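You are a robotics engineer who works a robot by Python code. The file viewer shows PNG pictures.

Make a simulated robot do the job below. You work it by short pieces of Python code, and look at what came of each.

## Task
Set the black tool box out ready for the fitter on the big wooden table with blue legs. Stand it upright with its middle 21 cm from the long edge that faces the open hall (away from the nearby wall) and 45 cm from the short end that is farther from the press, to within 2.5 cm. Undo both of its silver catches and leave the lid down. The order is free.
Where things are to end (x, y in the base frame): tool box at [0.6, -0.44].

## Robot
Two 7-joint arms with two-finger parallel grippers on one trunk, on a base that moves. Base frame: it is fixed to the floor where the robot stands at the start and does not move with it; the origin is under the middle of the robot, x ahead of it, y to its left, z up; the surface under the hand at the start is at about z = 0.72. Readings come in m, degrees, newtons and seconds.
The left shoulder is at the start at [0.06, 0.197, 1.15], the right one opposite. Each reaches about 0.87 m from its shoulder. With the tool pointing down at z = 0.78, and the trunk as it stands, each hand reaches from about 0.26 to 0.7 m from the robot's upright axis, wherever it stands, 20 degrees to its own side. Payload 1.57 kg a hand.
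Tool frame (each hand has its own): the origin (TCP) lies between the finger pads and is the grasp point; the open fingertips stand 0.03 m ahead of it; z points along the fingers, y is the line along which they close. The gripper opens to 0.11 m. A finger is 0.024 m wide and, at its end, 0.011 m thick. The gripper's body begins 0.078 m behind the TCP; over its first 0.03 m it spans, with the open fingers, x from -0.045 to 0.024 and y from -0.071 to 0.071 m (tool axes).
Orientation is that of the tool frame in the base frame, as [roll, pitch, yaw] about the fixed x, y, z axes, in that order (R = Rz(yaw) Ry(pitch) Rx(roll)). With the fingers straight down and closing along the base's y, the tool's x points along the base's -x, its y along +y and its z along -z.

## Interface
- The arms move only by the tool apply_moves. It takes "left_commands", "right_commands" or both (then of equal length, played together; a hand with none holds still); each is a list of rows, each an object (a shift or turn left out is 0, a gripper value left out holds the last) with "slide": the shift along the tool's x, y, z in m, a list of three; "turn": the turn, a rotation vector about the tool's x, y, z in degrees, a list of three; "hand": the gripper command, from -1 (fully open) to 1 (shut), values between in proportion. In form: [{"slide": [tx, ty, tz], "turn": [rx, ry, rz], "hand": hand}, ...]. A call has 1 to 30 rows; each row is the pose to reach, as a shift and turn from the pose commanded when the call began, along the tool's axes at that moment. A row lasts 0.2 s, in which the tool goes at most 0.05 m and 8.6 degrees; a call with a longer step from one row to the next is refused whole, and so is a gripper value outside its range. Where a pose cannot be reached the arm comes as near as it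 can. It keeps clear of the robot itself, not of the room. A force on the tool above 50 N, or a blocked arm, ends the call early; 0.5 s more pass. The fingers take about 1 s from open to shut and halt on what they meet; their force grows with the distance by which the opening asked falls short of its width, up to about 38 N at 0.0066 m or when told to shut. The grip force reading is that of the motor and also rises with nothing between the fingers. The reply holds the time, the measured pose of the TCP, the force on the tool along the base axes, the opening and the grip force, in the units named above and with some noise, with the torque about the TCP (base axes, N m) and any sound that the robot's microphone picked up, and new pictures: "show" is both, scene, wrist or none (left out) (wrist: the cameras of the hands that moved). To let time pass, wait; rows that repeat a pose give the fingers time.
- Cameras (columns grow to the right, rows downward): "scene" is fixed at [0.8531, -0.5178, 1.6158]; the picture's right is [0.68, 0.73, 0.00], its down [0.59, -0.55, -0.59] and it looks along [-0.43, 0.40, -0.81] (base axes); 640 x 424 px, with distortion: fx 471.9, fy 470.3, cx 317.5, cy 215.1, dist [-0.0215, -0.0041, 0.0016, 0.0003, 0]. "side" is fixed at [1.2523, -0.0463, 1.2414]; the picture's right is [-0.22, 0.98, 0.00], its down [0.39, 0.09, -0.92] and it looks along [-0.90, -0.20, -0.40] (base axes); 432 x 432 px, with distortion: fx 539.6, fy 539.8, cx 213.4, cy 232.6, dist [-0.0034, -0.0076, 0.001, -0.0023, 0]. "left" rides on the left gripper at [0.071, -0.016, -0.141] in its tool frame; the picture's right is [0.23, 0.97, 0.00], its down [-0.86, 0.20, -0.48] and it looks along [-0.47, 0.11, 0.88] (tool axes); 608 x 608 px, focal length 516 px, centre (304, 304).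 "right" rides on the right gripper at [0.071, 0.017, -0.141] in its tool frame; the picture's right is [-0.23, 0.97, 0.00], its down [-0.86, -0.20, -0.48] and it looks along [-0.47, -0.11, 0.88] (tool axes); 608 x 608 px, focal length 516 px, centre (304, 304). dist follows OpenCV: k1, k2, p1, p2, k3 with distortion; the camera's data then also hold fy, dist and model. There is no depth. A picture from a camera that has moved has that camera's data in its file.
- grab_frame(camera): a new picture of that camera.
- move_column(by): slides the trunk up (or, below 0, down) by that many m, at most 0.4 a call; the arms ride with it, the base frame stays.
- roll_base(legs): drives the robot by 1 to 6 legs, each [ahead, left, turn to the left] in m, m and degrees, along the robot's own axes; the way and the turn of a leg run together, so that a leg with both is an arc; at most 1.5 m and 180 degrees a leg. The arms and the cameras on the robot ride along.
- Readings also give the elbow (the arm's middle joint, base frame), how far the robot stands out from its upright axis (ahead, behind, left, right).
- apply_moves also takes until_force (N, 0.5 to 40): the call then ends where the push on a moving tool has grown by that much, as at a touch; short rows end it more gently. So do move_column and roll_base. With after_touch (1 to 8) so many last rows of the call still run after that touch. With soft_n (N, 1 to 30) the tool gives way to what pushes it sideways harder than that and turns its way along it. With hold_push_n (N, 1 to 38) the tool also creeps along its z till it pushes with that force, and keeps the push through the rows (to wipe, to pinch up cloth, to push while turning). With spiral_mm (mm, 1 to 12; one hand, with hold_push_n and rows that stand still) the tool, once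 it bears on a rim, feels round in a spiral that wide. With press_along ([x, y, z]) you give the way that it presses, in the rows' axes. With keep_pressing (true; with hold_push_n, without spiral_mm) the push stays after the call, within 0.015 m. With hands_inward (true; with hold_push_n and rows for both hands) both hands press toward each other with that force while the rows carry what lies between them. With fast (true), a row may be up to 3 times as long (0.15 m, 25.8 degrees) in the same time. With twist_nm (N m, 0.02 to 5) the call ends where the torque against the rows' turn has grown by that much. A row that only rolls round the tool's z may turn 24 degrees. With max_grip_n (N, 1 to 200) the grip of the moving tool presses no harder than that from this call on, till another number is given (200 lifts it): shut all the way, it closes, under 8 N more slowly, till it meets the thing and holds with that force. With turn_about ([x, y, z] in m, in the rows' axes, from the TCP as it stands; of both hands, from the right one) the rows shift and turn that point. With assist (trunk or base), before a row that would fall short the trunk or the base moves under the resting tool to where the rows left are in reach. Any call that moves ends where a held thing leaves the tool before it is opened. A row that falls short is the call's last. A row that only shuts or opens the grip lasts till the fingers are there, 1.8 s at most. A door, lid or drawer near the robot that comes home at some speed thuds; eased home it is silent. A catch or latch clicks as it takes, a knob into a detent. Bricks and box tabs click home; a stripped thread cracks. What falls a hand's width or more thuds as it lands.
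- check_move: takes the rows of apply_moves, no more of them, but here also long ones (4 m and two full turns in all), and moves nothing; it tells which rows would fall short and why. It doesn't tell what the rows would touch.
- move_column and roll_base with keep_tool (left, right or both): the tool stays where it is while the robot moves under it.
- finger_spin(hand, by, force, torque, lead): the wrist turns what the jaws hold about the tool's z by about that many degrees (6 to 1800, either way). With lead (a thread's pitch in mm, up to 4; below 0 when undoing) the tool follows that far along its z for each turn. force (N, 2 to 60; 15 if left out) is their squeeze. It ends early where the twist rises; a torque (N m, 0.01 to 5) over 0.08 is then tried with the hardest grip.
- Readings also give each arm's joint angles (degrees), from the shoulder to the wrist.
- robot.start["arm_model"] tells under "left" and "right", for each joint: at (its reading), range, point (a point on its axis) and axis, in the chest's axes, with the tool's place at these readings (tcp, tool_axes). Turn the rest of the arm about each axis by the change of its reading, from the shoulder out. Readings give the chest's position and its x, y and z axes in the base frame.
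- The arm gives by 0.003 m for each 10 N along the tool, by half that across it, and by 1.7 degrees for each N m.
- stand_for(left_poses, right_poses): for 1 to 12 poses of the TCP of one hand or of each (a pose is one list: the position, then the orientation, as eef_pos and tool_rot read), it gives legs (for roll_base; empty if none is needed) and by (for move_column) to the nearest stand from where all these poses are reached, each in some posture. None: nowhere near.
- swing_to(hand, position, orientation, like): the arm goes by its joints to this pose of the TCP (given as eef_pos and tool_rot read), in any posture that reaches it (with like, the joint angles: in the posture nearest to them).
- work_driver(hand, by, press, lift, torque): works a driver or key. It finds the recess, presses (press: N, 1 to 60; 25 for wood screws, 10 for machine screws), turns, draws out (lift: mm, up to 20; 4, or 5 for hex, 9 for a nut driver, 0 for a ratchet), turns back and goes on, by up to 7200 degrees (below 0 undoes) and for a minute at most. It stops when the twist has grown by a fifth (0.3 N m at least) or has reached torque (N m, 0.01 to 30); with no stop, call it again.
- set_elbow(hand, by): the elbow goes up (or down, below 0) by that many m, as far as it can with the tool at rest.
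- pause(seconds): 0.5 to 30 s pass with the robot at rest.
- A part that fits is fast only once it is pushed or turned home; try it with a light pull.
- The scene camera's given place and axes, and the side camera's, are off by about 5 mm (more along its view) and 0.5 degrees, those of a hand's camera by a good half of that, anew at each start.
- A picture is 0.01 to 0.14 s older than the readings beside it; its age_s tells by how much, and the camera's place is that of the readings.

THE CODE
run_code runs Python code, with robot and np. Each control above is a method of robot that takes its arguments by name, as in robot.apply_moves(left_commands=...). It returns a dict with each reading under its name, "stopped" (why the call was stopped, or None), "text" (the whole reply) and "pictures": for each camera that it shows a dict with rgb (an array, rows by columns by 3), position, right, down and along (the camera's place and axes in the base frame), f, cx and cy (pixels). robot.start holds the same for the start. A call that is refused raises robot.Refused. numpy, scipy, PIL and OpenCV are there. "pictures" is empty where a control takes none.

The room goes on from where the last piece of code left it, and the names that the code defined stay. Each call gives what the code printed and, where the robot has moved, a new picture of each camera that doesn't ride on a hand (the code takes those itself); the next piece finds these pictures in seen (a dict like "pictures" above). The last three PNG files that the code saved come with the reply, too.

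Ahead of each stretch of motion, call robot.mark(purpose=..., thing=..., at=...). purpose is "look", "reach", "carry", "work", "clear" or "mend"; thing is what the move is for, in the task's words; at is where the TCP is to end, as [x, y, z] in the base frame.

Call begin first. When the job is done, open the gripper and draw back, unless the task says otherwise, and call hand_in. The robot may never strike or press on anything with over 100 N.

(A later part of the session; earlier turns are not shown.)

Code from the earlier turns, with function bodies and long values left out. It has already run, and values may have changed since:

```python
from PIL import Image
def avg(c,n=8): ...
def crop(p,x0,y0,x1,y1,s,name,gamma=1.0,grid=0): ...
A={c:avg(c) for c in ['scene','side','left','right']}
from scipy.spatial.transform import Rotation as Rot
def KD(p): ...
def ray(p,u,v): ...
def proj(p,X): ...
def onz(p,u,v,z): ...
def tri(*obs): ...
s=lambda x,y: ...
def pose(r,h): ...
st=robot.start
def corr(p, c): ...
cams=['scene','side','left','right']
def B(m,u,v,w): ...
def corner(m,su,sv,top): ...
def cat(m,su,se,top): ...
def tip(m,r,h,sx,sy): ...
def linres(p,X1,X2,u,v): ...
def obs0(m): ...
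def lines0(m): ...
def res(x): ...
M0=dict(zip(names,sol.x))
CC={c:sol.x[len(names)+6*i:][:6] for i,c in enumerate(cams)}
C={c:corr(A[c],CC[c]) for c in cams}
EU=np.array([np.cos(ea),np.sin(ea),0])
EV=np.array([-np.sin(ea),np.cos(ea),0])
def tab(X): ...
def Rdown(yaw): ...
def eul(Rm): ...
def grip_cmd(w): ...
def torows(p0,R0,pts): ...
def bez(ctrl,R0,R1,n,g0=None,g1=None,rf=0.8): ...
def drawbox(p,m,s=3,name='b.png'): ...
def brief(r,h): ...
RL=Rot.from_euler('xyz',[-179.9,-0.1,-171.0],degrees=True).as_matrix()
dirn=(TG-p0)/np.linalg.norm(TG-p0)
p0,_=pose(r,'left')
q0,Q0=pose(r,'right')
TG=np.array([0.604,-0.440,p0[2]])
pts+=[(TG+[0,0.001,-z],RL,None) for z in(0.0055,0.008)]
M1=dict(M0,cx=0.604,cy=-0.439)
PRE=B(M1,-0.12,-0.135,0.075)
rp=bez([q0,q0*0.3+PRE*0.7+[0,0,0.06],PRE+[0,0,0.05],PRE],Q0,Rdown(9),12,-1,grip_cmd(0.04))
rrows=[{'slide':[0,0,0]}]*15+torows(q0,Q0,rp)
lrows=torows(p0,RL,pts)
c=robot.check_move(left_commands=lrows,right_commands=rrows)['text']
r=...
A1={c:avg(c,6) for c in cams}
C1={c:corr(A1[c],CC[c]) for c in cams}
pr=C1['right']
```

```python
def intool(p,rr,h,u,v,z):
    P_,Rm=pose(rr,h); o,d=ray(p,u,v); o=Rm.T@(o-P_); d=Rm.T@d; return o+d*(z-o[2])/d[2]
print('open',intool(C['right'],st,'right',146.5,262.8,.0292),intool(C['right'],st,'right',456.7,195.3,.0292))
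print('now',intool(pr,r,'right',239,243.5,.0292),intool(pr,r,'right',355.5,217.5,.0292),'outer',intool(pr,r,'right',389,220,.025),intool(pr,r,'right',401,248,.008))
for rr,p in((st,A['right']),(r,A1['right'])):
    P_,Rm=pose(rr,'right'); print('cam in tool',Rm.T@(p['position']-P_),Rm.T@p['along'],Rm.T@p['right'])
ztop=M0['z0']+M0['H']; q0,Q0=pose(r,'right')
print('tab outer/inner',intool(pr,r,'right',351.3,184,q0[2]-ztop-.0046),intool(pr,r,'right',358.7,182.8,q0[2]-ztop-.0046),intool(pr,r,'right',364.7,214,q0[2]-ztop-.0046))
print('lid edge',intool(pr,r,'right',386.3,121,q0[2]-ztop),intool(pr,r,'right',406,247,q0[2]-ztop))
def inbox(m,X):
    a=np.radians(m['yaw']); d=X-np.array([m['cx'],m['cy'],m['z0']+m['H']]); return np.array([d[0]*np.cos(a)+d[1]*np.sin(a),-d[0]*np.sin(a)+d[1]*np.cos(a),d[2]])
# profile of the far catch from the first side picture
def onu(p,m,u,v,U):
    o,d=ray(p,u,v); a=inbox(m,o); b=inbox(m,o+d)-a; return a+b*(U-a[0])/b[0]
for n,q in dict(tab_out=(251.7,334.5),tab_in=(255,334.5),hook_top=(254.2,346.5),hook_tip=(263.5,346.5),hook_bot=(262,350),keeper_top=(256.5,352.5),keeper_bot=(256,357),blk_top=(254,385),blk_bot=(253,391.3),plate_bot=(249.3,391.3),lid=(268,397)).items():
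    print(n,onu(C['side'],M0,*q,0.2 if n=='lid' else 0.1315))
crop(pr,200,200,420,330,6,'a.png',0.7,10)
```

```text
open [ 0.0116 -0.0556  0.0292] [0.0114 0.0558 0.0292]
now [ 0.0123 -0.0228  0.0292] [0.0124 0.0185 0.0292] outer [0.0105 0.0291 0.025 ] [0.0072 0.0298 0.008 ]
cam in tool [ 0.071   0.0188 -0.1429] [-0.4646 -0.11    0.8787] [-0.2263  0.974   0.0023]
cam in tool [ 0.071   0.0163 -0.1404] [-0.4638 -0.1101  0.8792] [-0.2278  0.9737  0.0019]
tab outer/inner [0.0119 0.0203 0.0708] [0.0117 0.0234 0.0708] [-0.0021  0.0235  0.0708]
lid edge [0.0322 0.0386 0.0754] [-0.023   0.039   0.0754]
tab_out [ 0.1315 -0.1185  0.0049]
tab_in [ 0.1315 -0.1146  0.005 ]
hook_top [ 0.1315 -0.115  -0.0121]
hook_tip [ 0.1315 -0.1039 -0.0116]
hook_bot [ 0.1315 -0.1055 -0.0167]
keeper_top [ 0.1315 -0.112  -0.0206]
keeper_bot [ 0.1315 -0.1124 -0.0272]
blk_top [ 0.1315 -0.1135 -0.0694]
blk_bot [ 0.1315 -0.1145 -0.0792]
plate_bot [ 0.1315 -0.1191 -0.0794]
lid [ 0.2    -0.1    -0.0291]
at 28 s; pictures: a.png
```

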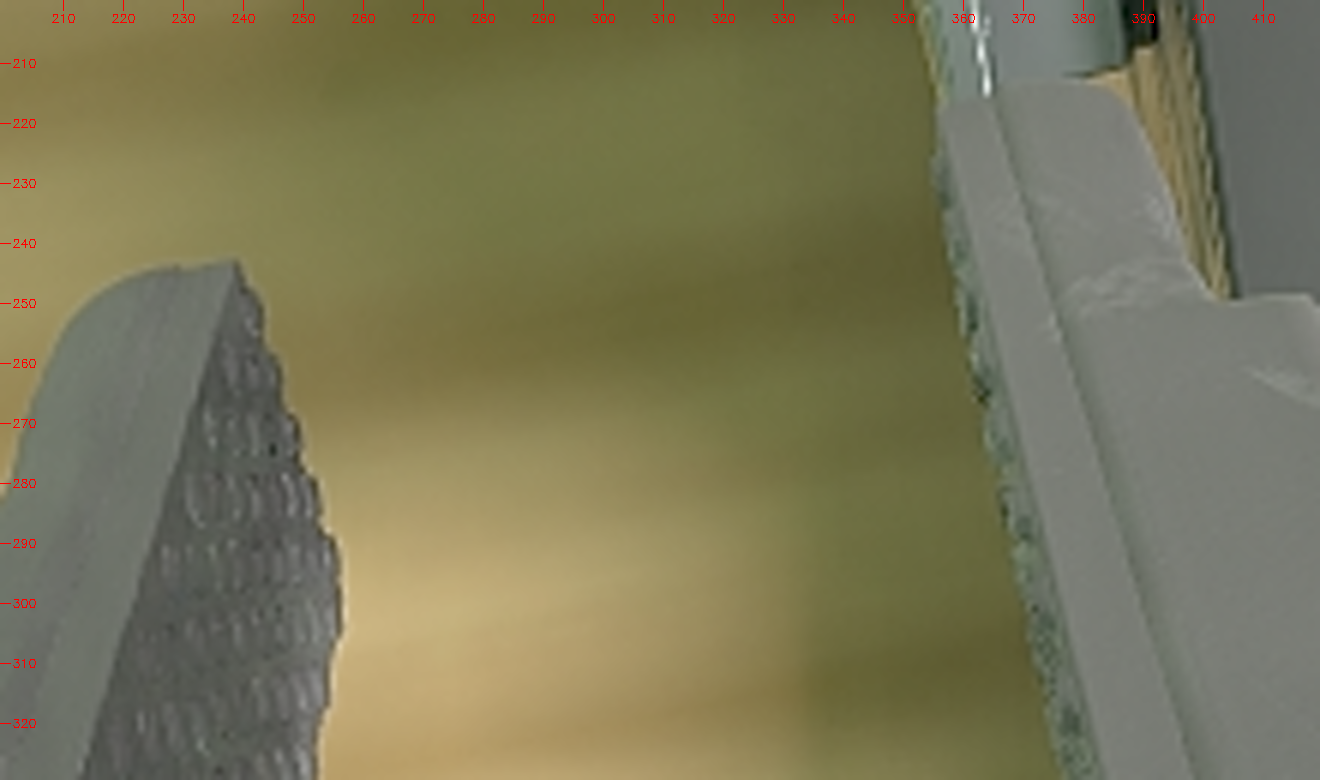

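```python
def trow(x,y,z): return {'slide':[float(x),float(y),float(z)]}
q0,Q0=pose(r,'right')
rows=[trow(0,0.003,0.006),trow(0,0.0065,0.018),trow(0,0.0072,0.031),trow(0,0.0072,0.041),trow(0,0.0072,0.048),trow(0,0.0072,0.052)]
robot.mark(purpose='reach',thing='near silver catch',at=[float(x) for x in q0+Q0@[0,0.0072,0.052]])
r=robot.apply_moves(right_commands=rows,show='wrist')
brief(r,'right');brief(r,'left'); print(r['pictures']['right']['position'])
r_in=r
crop(r['pictures']['right'],200,130,450,380,4,'a.png',0.7,10)
```

```text
None t 29.5 right [0.5046, -0.5891, 0.8922] [-180.0, 0.3, -171.2] F [0.4, 0.8, -0.2] T [-0.01, -0.02, -0.01] w 0.0406 0.1
None t 29.5 left [0.604, -0.4382, 0.91] [-179.8, 0.0, -171.0] F [-0.9, 4.8, 2.8] T [0.02, -0.07, -0.01] w 0.0115 38.2
[ 0.4321 -0.5848  1.0334]
at 30 s; pictures: scene, side, a.png
```

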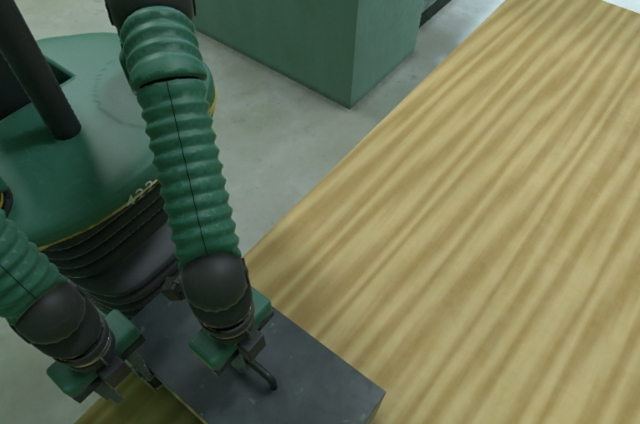

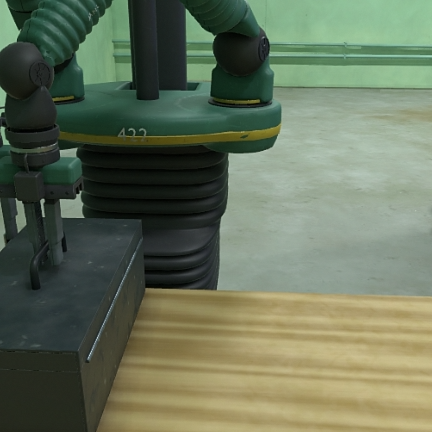

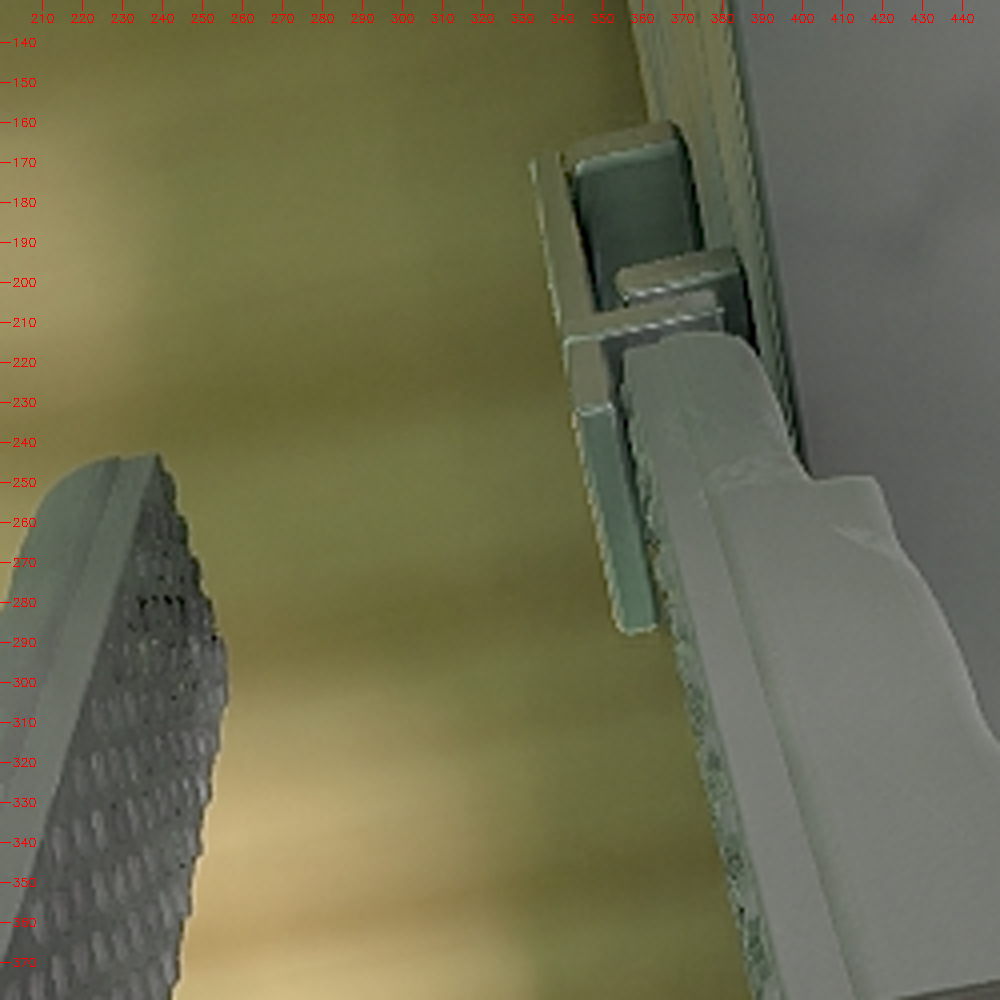

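```python
def arc(th):
    rr=0.068+0.004*min(1,th/35); a=np.radians(th)
    return np.array([0,-(0.0015+rr*np.sin(a)),0.068-rr*np.cos(a)])
q0,Q0=pose(r,'right')
robot.mark(purpose='work',thing='near silver catch',at=[float(x) for x in q0+Q0@arc(35)])
r=robot.apply_moves(right_commands=[trow(*arc(t)) for t in(1,4,8,12,16,20,24,28,32,35)],until_force=25,show='wrist')
print(r['text'])
crop(r['pictures']['right'],200,100,540,380,3,'a.png',0.7,20)
```

```text
time: 31.9
left_eef_pos: [0.604, -0.4382, 0.9099]
left_tool_rot: [-179.8, 0.0, -171.0]
left_ft_force: [-0.3, 6.1, 4.2]
left_torque: [-0.02, 0.37, -0.06]
left_grip_width: 0.0115
left_grasp_force: 38.7
left_joint angles: [-27.8, 47.8, 6.6, 83.7, -6.5, 48.5, 36.6]
left_elbow: [0.3729, -0.3242, 1.3305]
right_eef_pos: [0.5102, -0.6301, 0.883]
right_tool_rot: [-180.0, 0.4, -171.1]
right_ft_force: [-0.8, 0.5, 0.2]
right_torque: [-0.01, 0.01, -0.01]
right_grip_width: 0.0406
right_grasp_force: 0.0
right_joint angles: [12.1, 27.8, 2.4, 132.6, -3.1, 19.2, -6.9]
right_elbow: [0.3718, -0.635, 1.4082]
right joints allow a turn about the tool's z of: [210.0, -220.0]
trunk travel left (down, up): [-0.645, 0.345]
robot x, y, heading: [0.1059, -0.4423, 9.1]
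stands out: [0.548, 0.312, 0.29, 0.307]
chest position: [0.1062, -0.4412, 1.1471]
chest axes: [[0.9876, 0.1572, -0.0021], [-0.1572, 0.9876, -0.0001], [0.0021, 0.0005, 1.0]]
at 32 s; pictures: scene, side, a.png
```

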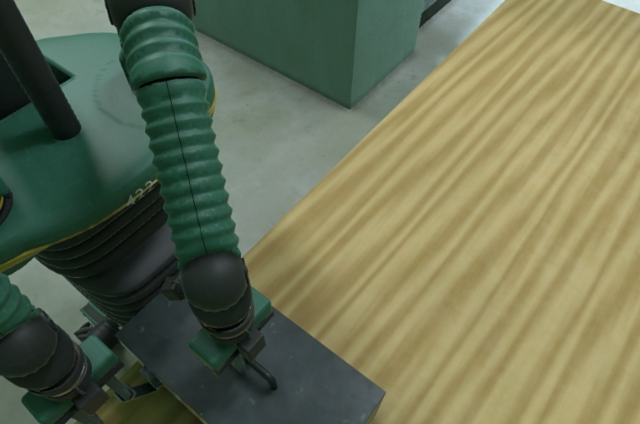

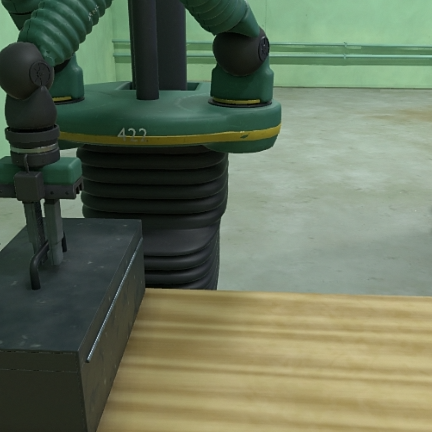

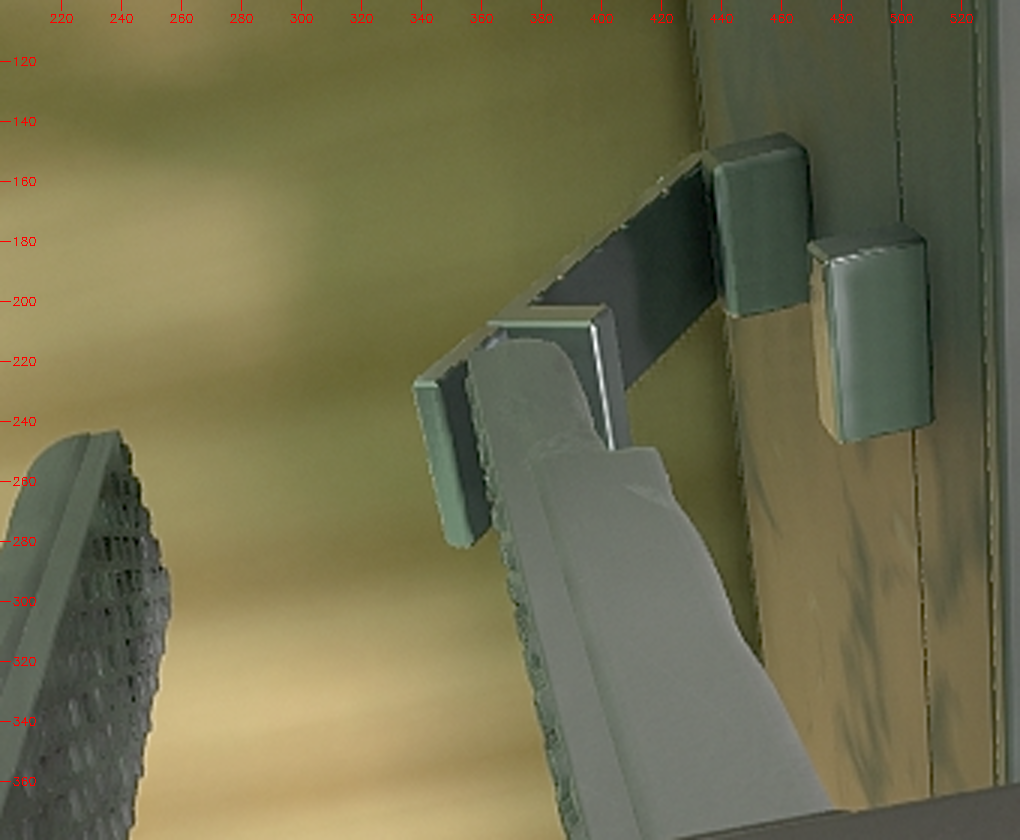

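```python
def arc(th):
    rr=np.interp(th,[0,35,80],[0.068,0.072,0.076]); a=np.radians(th)
    return np.array([0,-(0.0015+rr*np.sin(a)),0.068-rr*np.cos(a)])
robot.mark(purpose='work',thing='near silver catch',at=[float(x) for x in q0+Q0@arc(80)])
r=robot.apply_moves(right_commands=[trow(*(arc(t)-arc(35))) for t in np.linspace(35,80,10)[1:]],until_force=8,show='wrist')
print(r['text'])
crop(r['pictures']['right'],200,60,608,380,3,'a.png',0.7,20)
```

```text
time: 34.6
left_eef_pos: [0.604, -0.4382, 0.9098]
left_tool_rot: [-179.8, 0.0, -171.0]
left_ft_force: [-0.4, 6.0, 2.4]
left_torque: [-0.01, 0.16, -0.02]
left_grip_width: 0.0115
left_grasp_force: 38.4
left_joint angles: [-27.8, 47.8, 6.6, 83.8, -6.5, 48.5, 36.6]
left_elbow: [0.3729, -0.3242, 1.3305]
right_eef_pos: [0.5171, -0.664, 0.8382]
right_tool_rot: [-180.0, 0.3, -171.1]
right_ft_force: [-0.8, 0.6, -0.1]
right_torque: [0.01, -0.01, -0.02]
right_grip_width: 0.0406
right_grasp_force: 0.1
right_joint angles: [17.5, 37.0, 1.9, 129.7, -4.5, 13.0, -11.4]
right_elbow: [0.4059, -0.6576, 1.3762]
right joints allow a turn about the tool's z of: [250.0, -220.0]
trunk travel left (down, up): [-0.645, 0.345]
robot x, y, heading: [0.1059, -0.4423, 9.1]
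stands out: [0.548, 0.312, 0.29, 0.341]
chest position: [0.1063, -0.4413, 1.1471]
chest axes: [[0.9876, 0.1571, -0.0022], [-0.1571, 0.9876, 0.0], [0.0022, 0.0003, 1.0]]
at 35 s; pictures: scene, side, a.png
```

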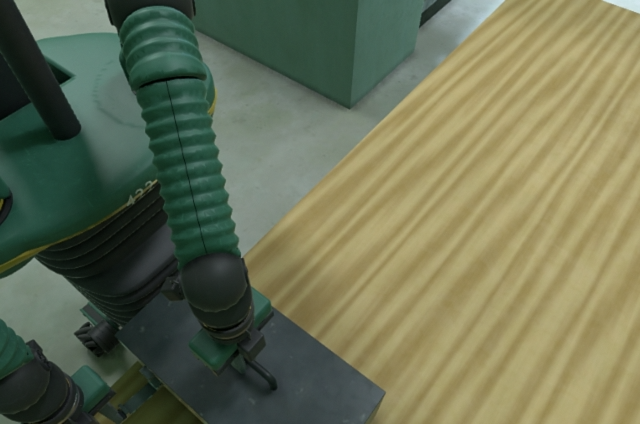

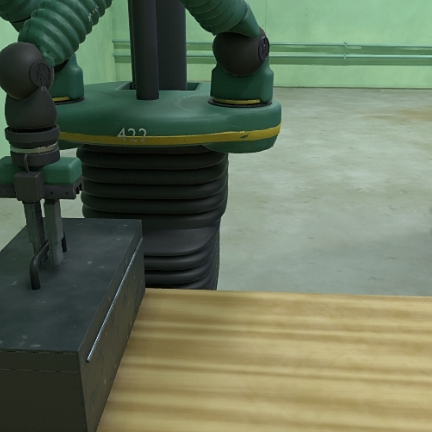

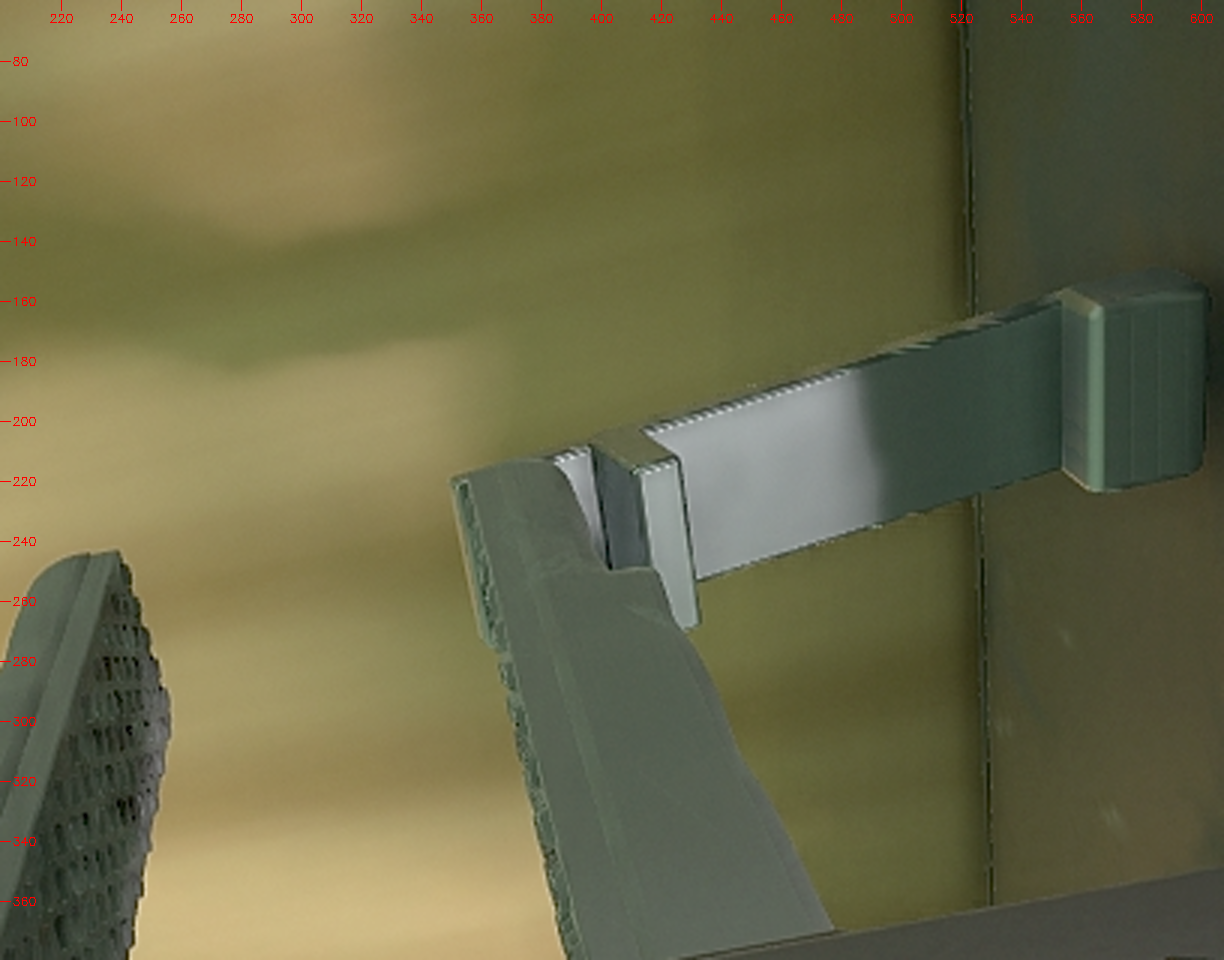

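```python
qin=np.array(r_in['right_eef_pos'])
q0,Q0=pose(r,'right')
F=qin+0.2412*EU+[0,0,0.03]
rows=torows(q0,Q0,bez([q0,q0+[0,0,0.10],F+[0,0,0.04]-0.01*EV,F],Q0,Q0,12))
c=robot.check_move(right_commands=rows+torows(q0,Q0,[(F-[0,0,0.03]+Q0@arc(t),Q0,None) for t in(0,40,80)]))['text'];print(c)
if 'every row' in c:
    robot.mark(purpose='reach',thing='far silver catch',at=[float(x) for x in F-[0,0,0.03]])
    r=robot.apply_moves(right_commands=rows,show='wrist')
    brief(r,'right');brief(r,'left');print(F)
    pr=corr(avg('right',6),CC['right'])
    crop(pr,320,130,420,270,8,'a.png',0.7,10)
    crop(avg('scene',4),60,310,230,424,6,'b.png',0.6,10)
```

```text
every row is in reach
None t 37.4 right [0.743, -0.5516, 0.9225] [-180.0, 0.3, -171.1] F [0.4, 0.4, 0.4] T [0.01, 0.01, 0.03] w 0.0406 0.0
None t 37.4 left [0.604, -0.4383, 0.9097] [-179.8, 0.1, -171.0] F [-0.6, 5.4, 3.4] T [0.07, -0.09, 0.01] w 0.0115 37.9
[ 0.7429 -0.5518  0.9222]
at 37 s; pictures: scene, side, a.png, b.png
```

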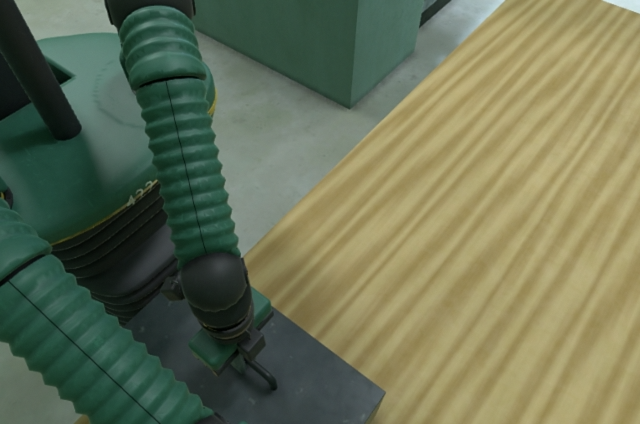

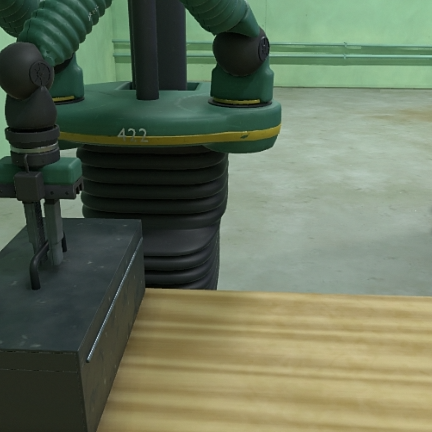

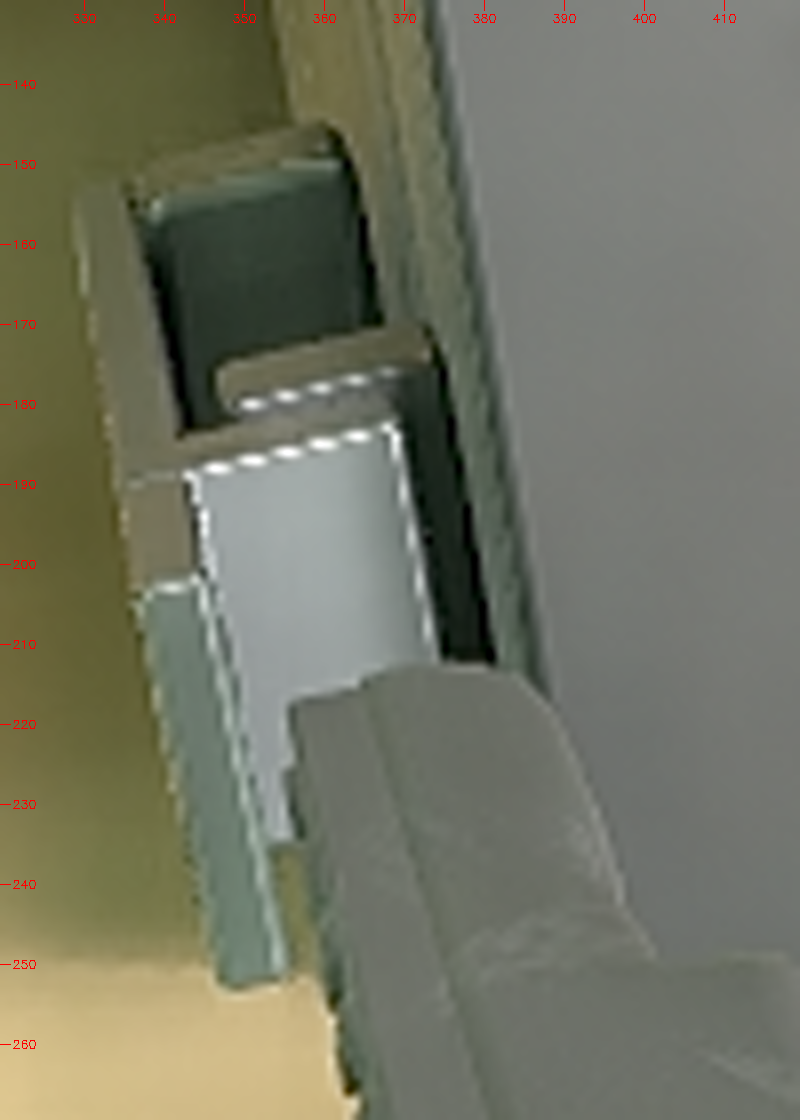

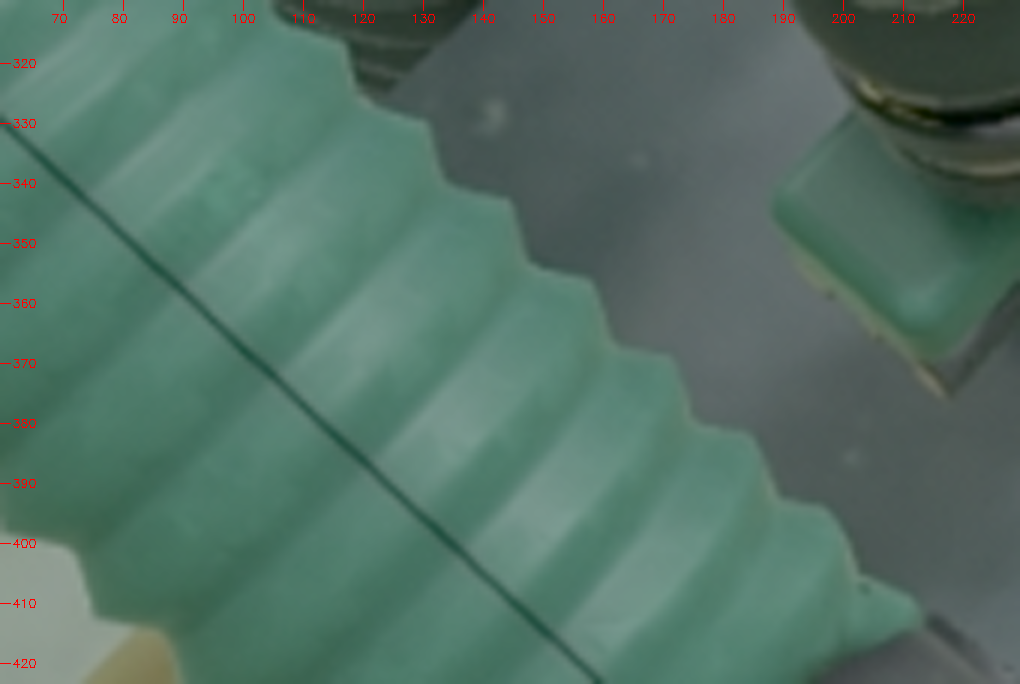

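```python
q0,Q0=pose(r,'right'); h=q0[2]-ztop
pad=intool(pr,r,'right',355.5,217.5,.0292); tb=intool(pr,r,'right',345.3,202.3,h-.0046); tb2=intool(pr,r,'right',355.3,251.5,h-.0046); ld=intool(pr,r,'right',386.5,205,h)
dy=(tb[1]+ld[1])/2-(pad[1]+0.0054); dx=tb[0]-pad[0]
print(pad,tb,tb2,ld,dx,dy)
assert abs(dy)<0.003 and abs(dx)<0.004
I=np.array([dx,dy,0.0303])
robot.mark(purpose='reach',thing='far silver catch',at=[float(x) for x in q0+Q0@I])
r=robot.apply_moves(right_commands=[trow(dx,dy,z) for z in(0.006,0.015,0.022,0.027,0.0303)],show='wrist')
brief(r,'right')
crop(r['pictures']['right'],280,130,450,320,4,'b.png',0.7,20)
if r['stopped'] is None and np.linalg.norm(r['right_ft_force'])<4:
    robot.mark(purpose='work',thing='far silver catch',at=[float(x) for x in q0+Q0@(I+arc(80))])
    r=robot.apply_moves(right_commands=[trow(*arc(t)) for t in [1]+list(np.linspace(4,80,20))],until_force=25,show='wrist')
    brief(r,'right');brief(r,'left')
    crop(r['pictures']['right'],200,60,608,380,3,'a.png',0.7,20)
```

```text
[0.0101 0.0197 0.0292] [0.0097 0.0175 0.0491] [-0.0109  0.0175  0.0491] [0.0035 0.0329 0.0537] -0.0004012329899165945 8.907587680086898e-05
None t 38.7 right [0.7435, -0.5506, 0.892] [-180.0, 0.3, -171.1] F [-0.2, 0.6, -0.4] T [0.01, 0.01, 0.0] w 0.0406 0.1
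None t 43.5 right [0.7543, -0.6255, 0.836] [-180.0, 0.3, -171.2] F [-1.0, -0.6, 0.6] T [-0.01, 0.02, 0.02] w 0.0406 0.2
None t 43.5 left [0.604, -0.4383, 0.9096] [-179.8, 0.0, -171.0] F [0.5, 5.4, 2.0] T [-0.04, 0.17, 0.0] w 0.0115 38.5
at 43 s; pictures: scene, side, b.png, a.png
```

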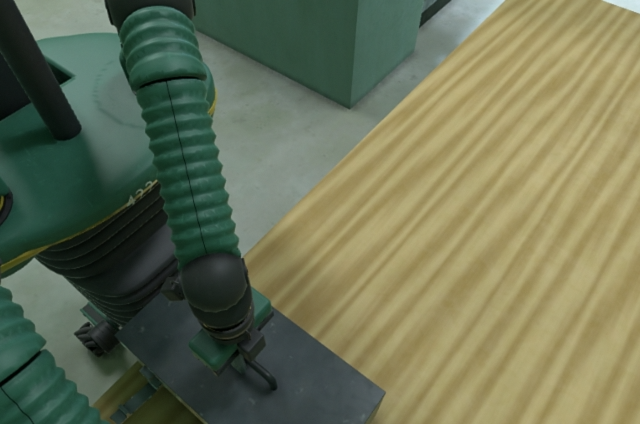

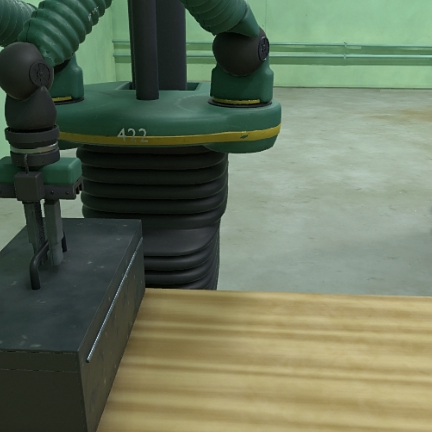

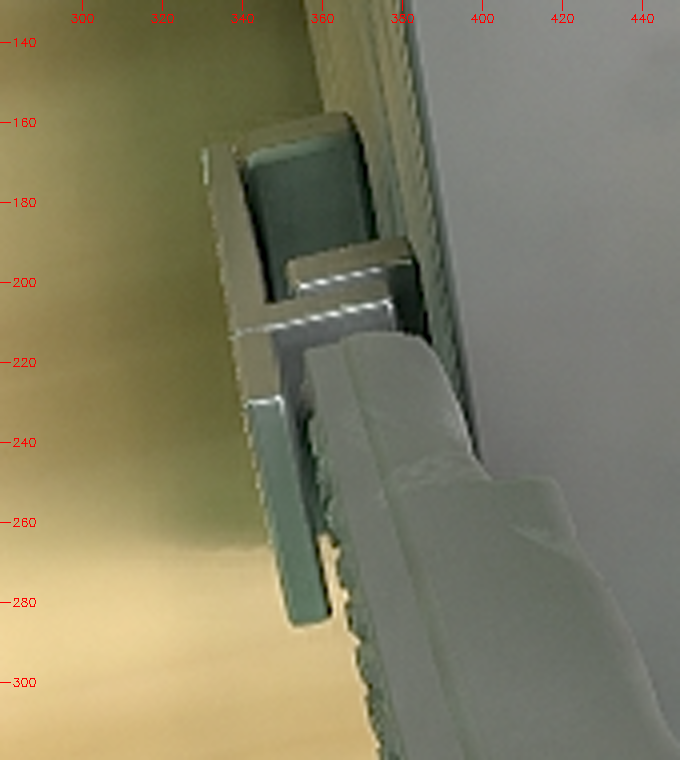

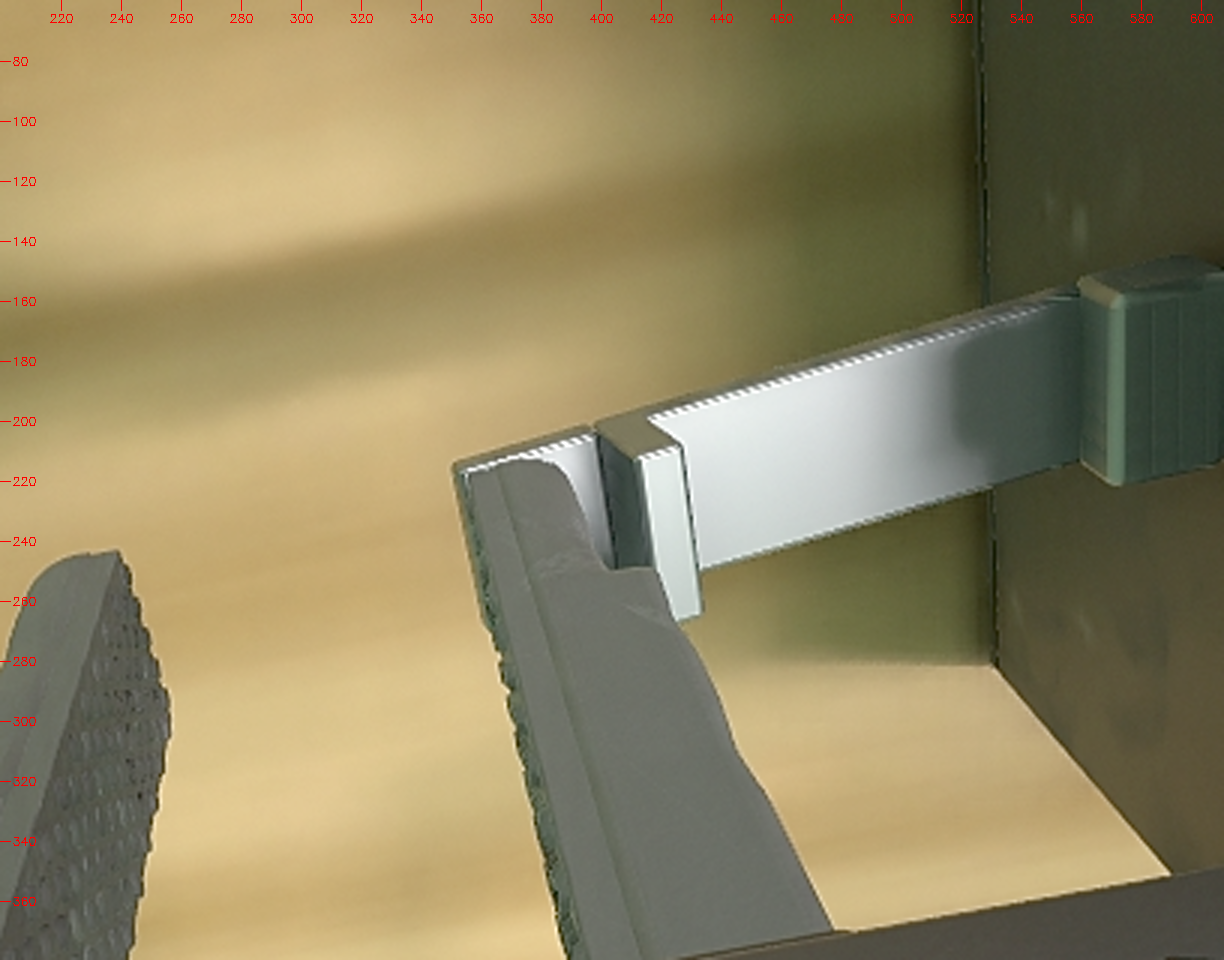

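```python
p0,R0=pose(r,'left'); q0,Q0=pose(r,'right')
PE=p0+[0,0,0.17]+0.10*EV-0.04*EU
QE=B(M1,-0.01,-0.24,0.22)
lr=[{'slide':[0,0,0],'hand':-1.0}]*4+torows(p0,R0,bez([p0+[0,0,0.002],p0+[0,0,0.13],PE],R0,R0,9,-1,-1))
rp=bez([q0,q0+[0,0,0.16],QE],Q0,Q0,13)
rp=[(p,Rm,(-1.0 if i>=4 else None)) for i,(p,Rm,g) in enumerate(rp)]
rr_=torows(q0,Q0,rp)
c=robot.check_move(left_commands=lr,right_commands=rr_)['text'];print(c)
if 'every row' in c:
    robot.mark(purpose='clear',thing='black tool box',at=[float(x) for x in PE])
    r=robot.apply_moves(left_commands=lr,right_commands=rr_,show='wrist')
    print(r['text'])
    C2={c:corr(avg(c,4),CC[c]) for c in cams}
    drawbox(C2['right'],M1,2,'a.png');drawbox(C2['scene'],M1,2,'b.png');drawbox(C2['side'],M1,2,'c.png')
```

```text
every row is in reach
time: 48.1
left_eef_pos: [0.5502, -0.3473, 1.0742]
left_tool_rot: [-179.9, -0.1, -171.1]
left_ft_force: [0.5, 1.5, 0.1]
left_torque: [-0.01, 0.05, -0.04]
left_grip_width: 0.1099
left_grasp_force: 0.1
left_joint angles: [-18.0, 19.8, 7.0, 97.7, -2.5, 62.4, 25.8]
left_elbow: [0.2685, -0.2604, 1.4319]
right_eef_pos: [0.6344, -0.679, 1.0891]
right_tool_rot: [179.9, 0.3, -171.1]
right_ft_force: [0.8, -1.1, 0.3]
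right_torque: [-0.02, 0.02, 0.0]
right_grip_width: 0.1098
right_grasp_force: 0.0
right_joint angles: [18.3, 20.5, 3.0, 93.5, -1.0, 65.7, -14.9]
right_elbow: [0.3401, -0.6476, 1.4273]
left joints allow a turn about the tool's z of: [240.0, -90.0]
right joints allow a turn about the tool's z of: [200.0, -200.0]
trunk travel left (down, up): [-0.644, 0.346]
robot x, y, heading: [0.1059, -0.4424, 9.1]
stands out: [0.531, 0.312, 0.29, 0.389]
chest position: [0.107, -0.4415, 1.1488]
chest axes: [[0.9876, 0.1571, -0.0022], [-0.1571, 0.9876, 0.0009], [0.0023, -0.0005, 1.0]]
at 48 s; pictures: scene, side, a.png, b.png, c.png
```

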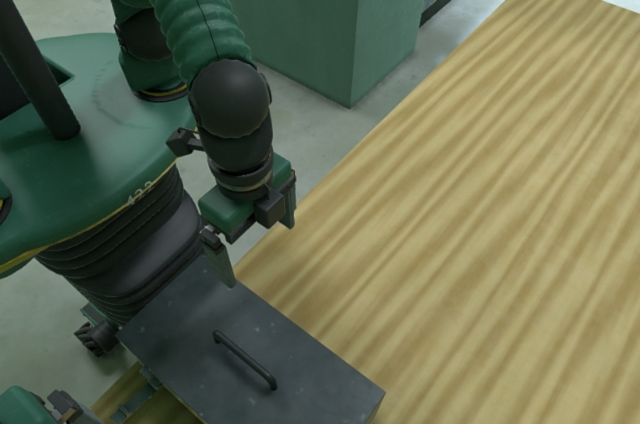

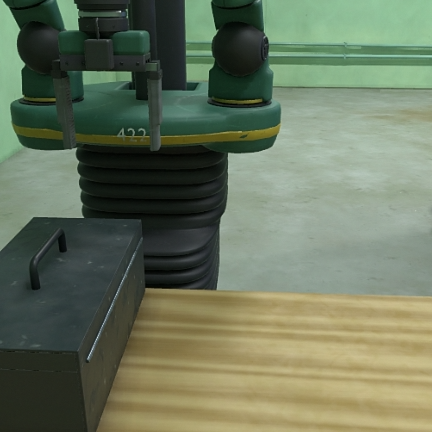

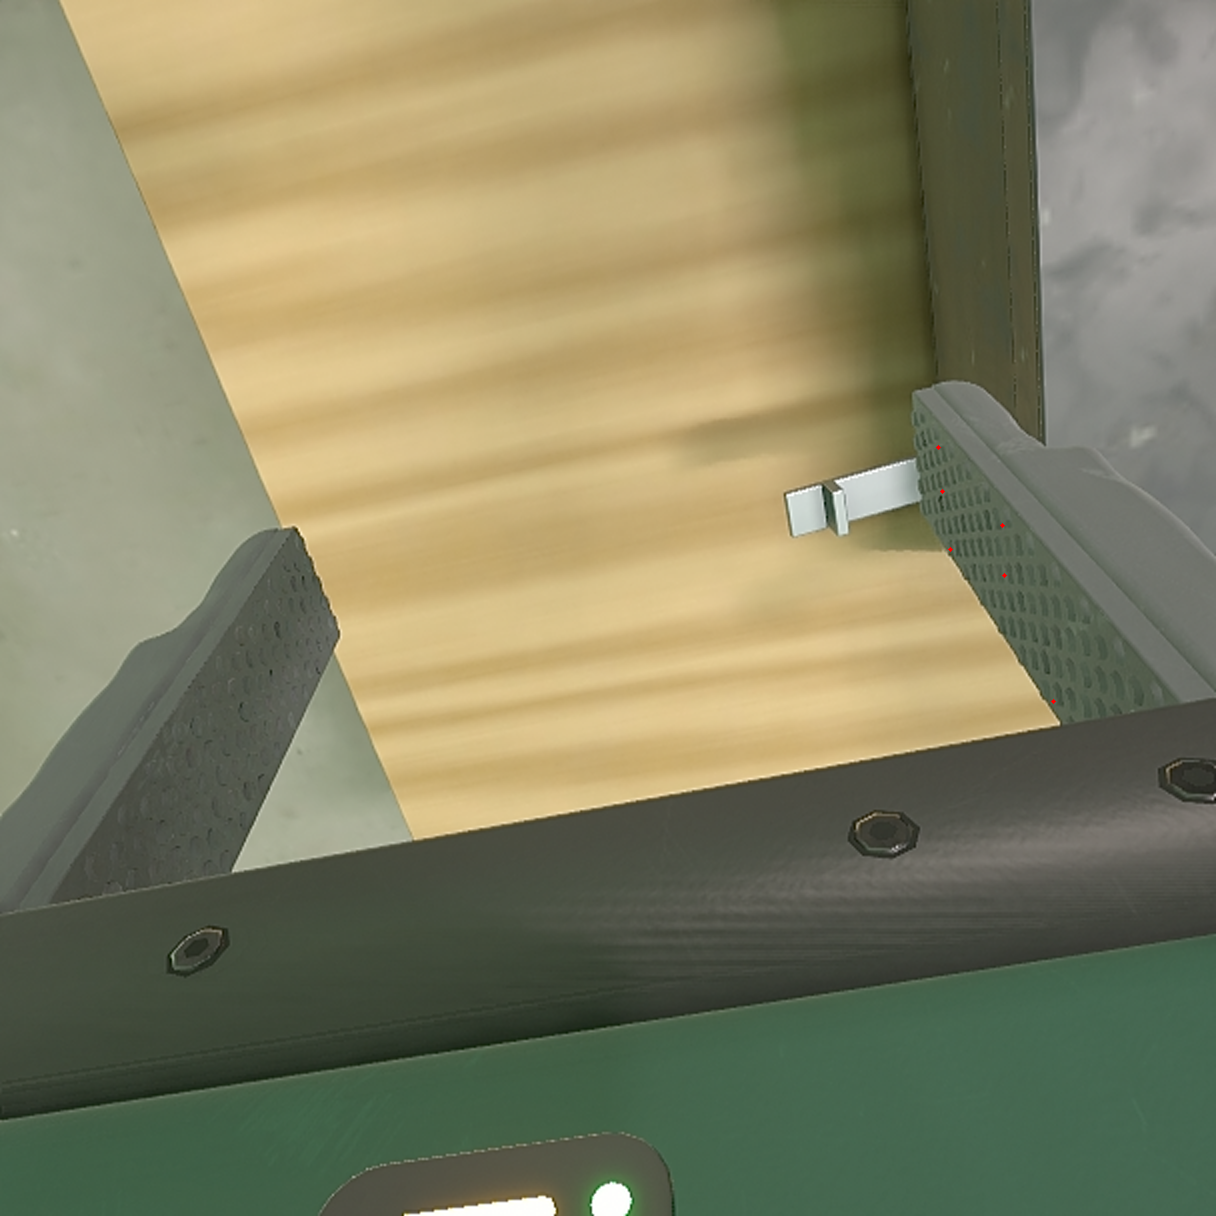

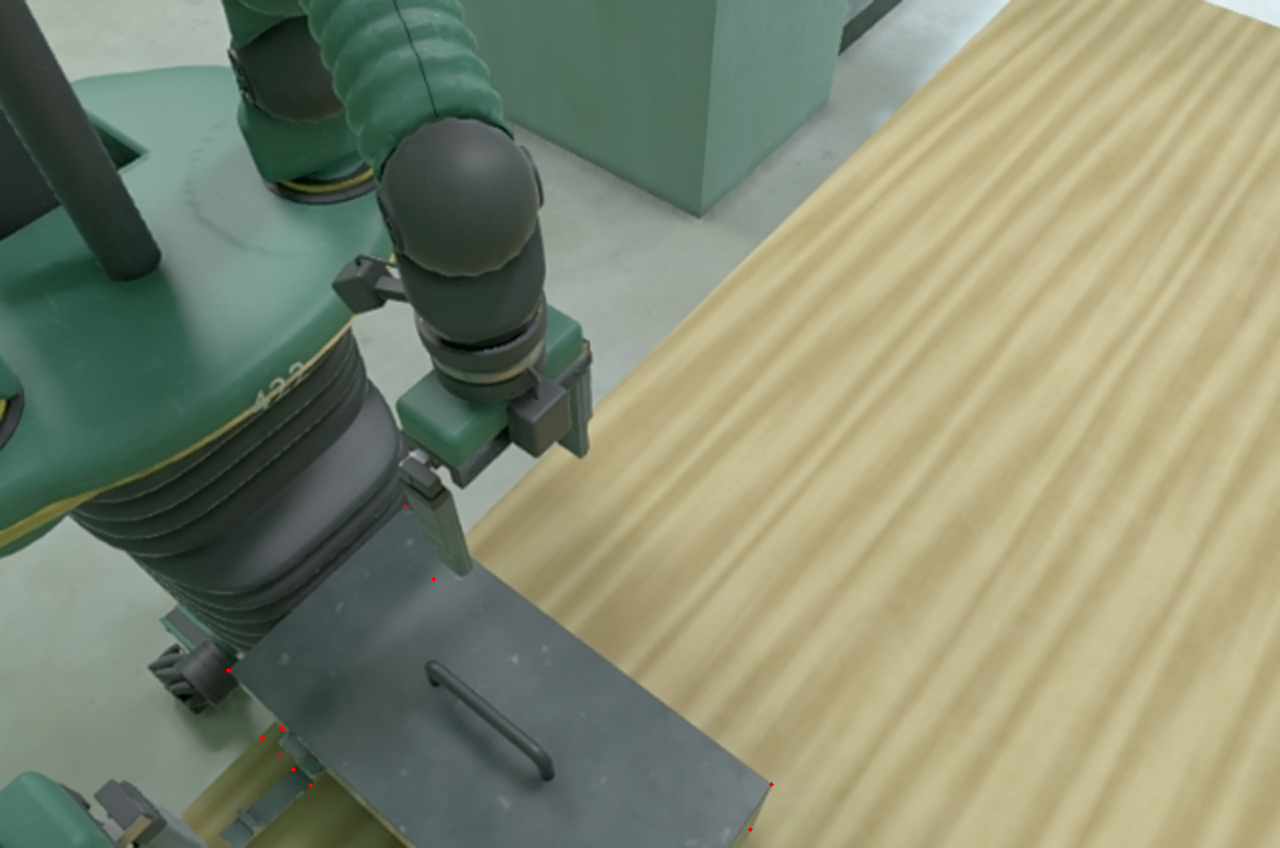

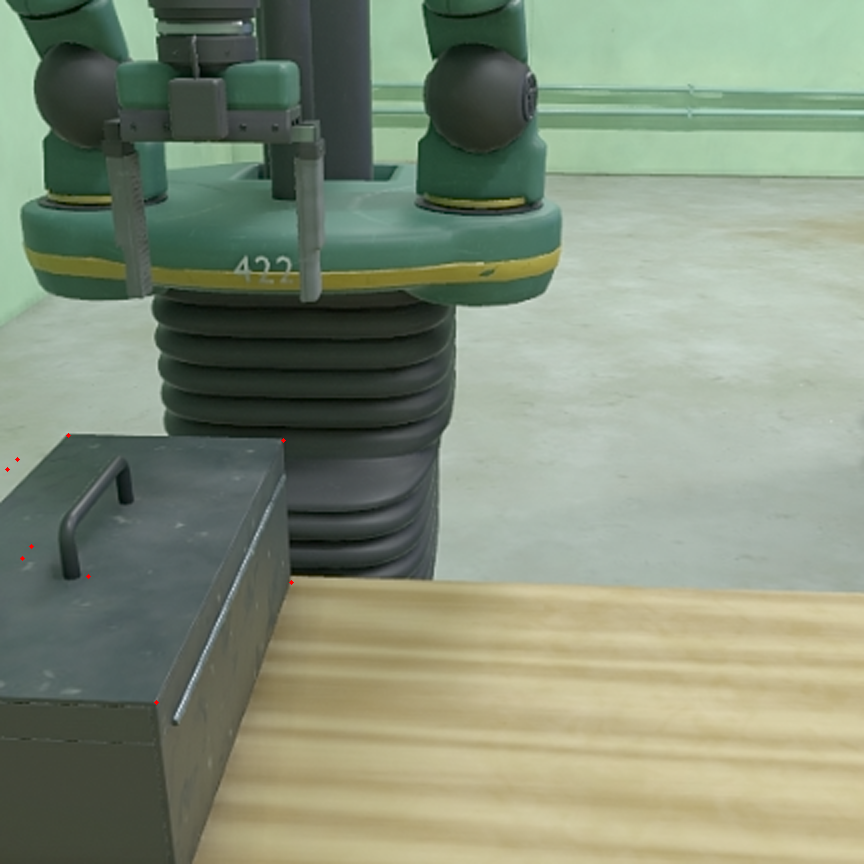

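Request:
hand_in()

```text
Handed in.
```

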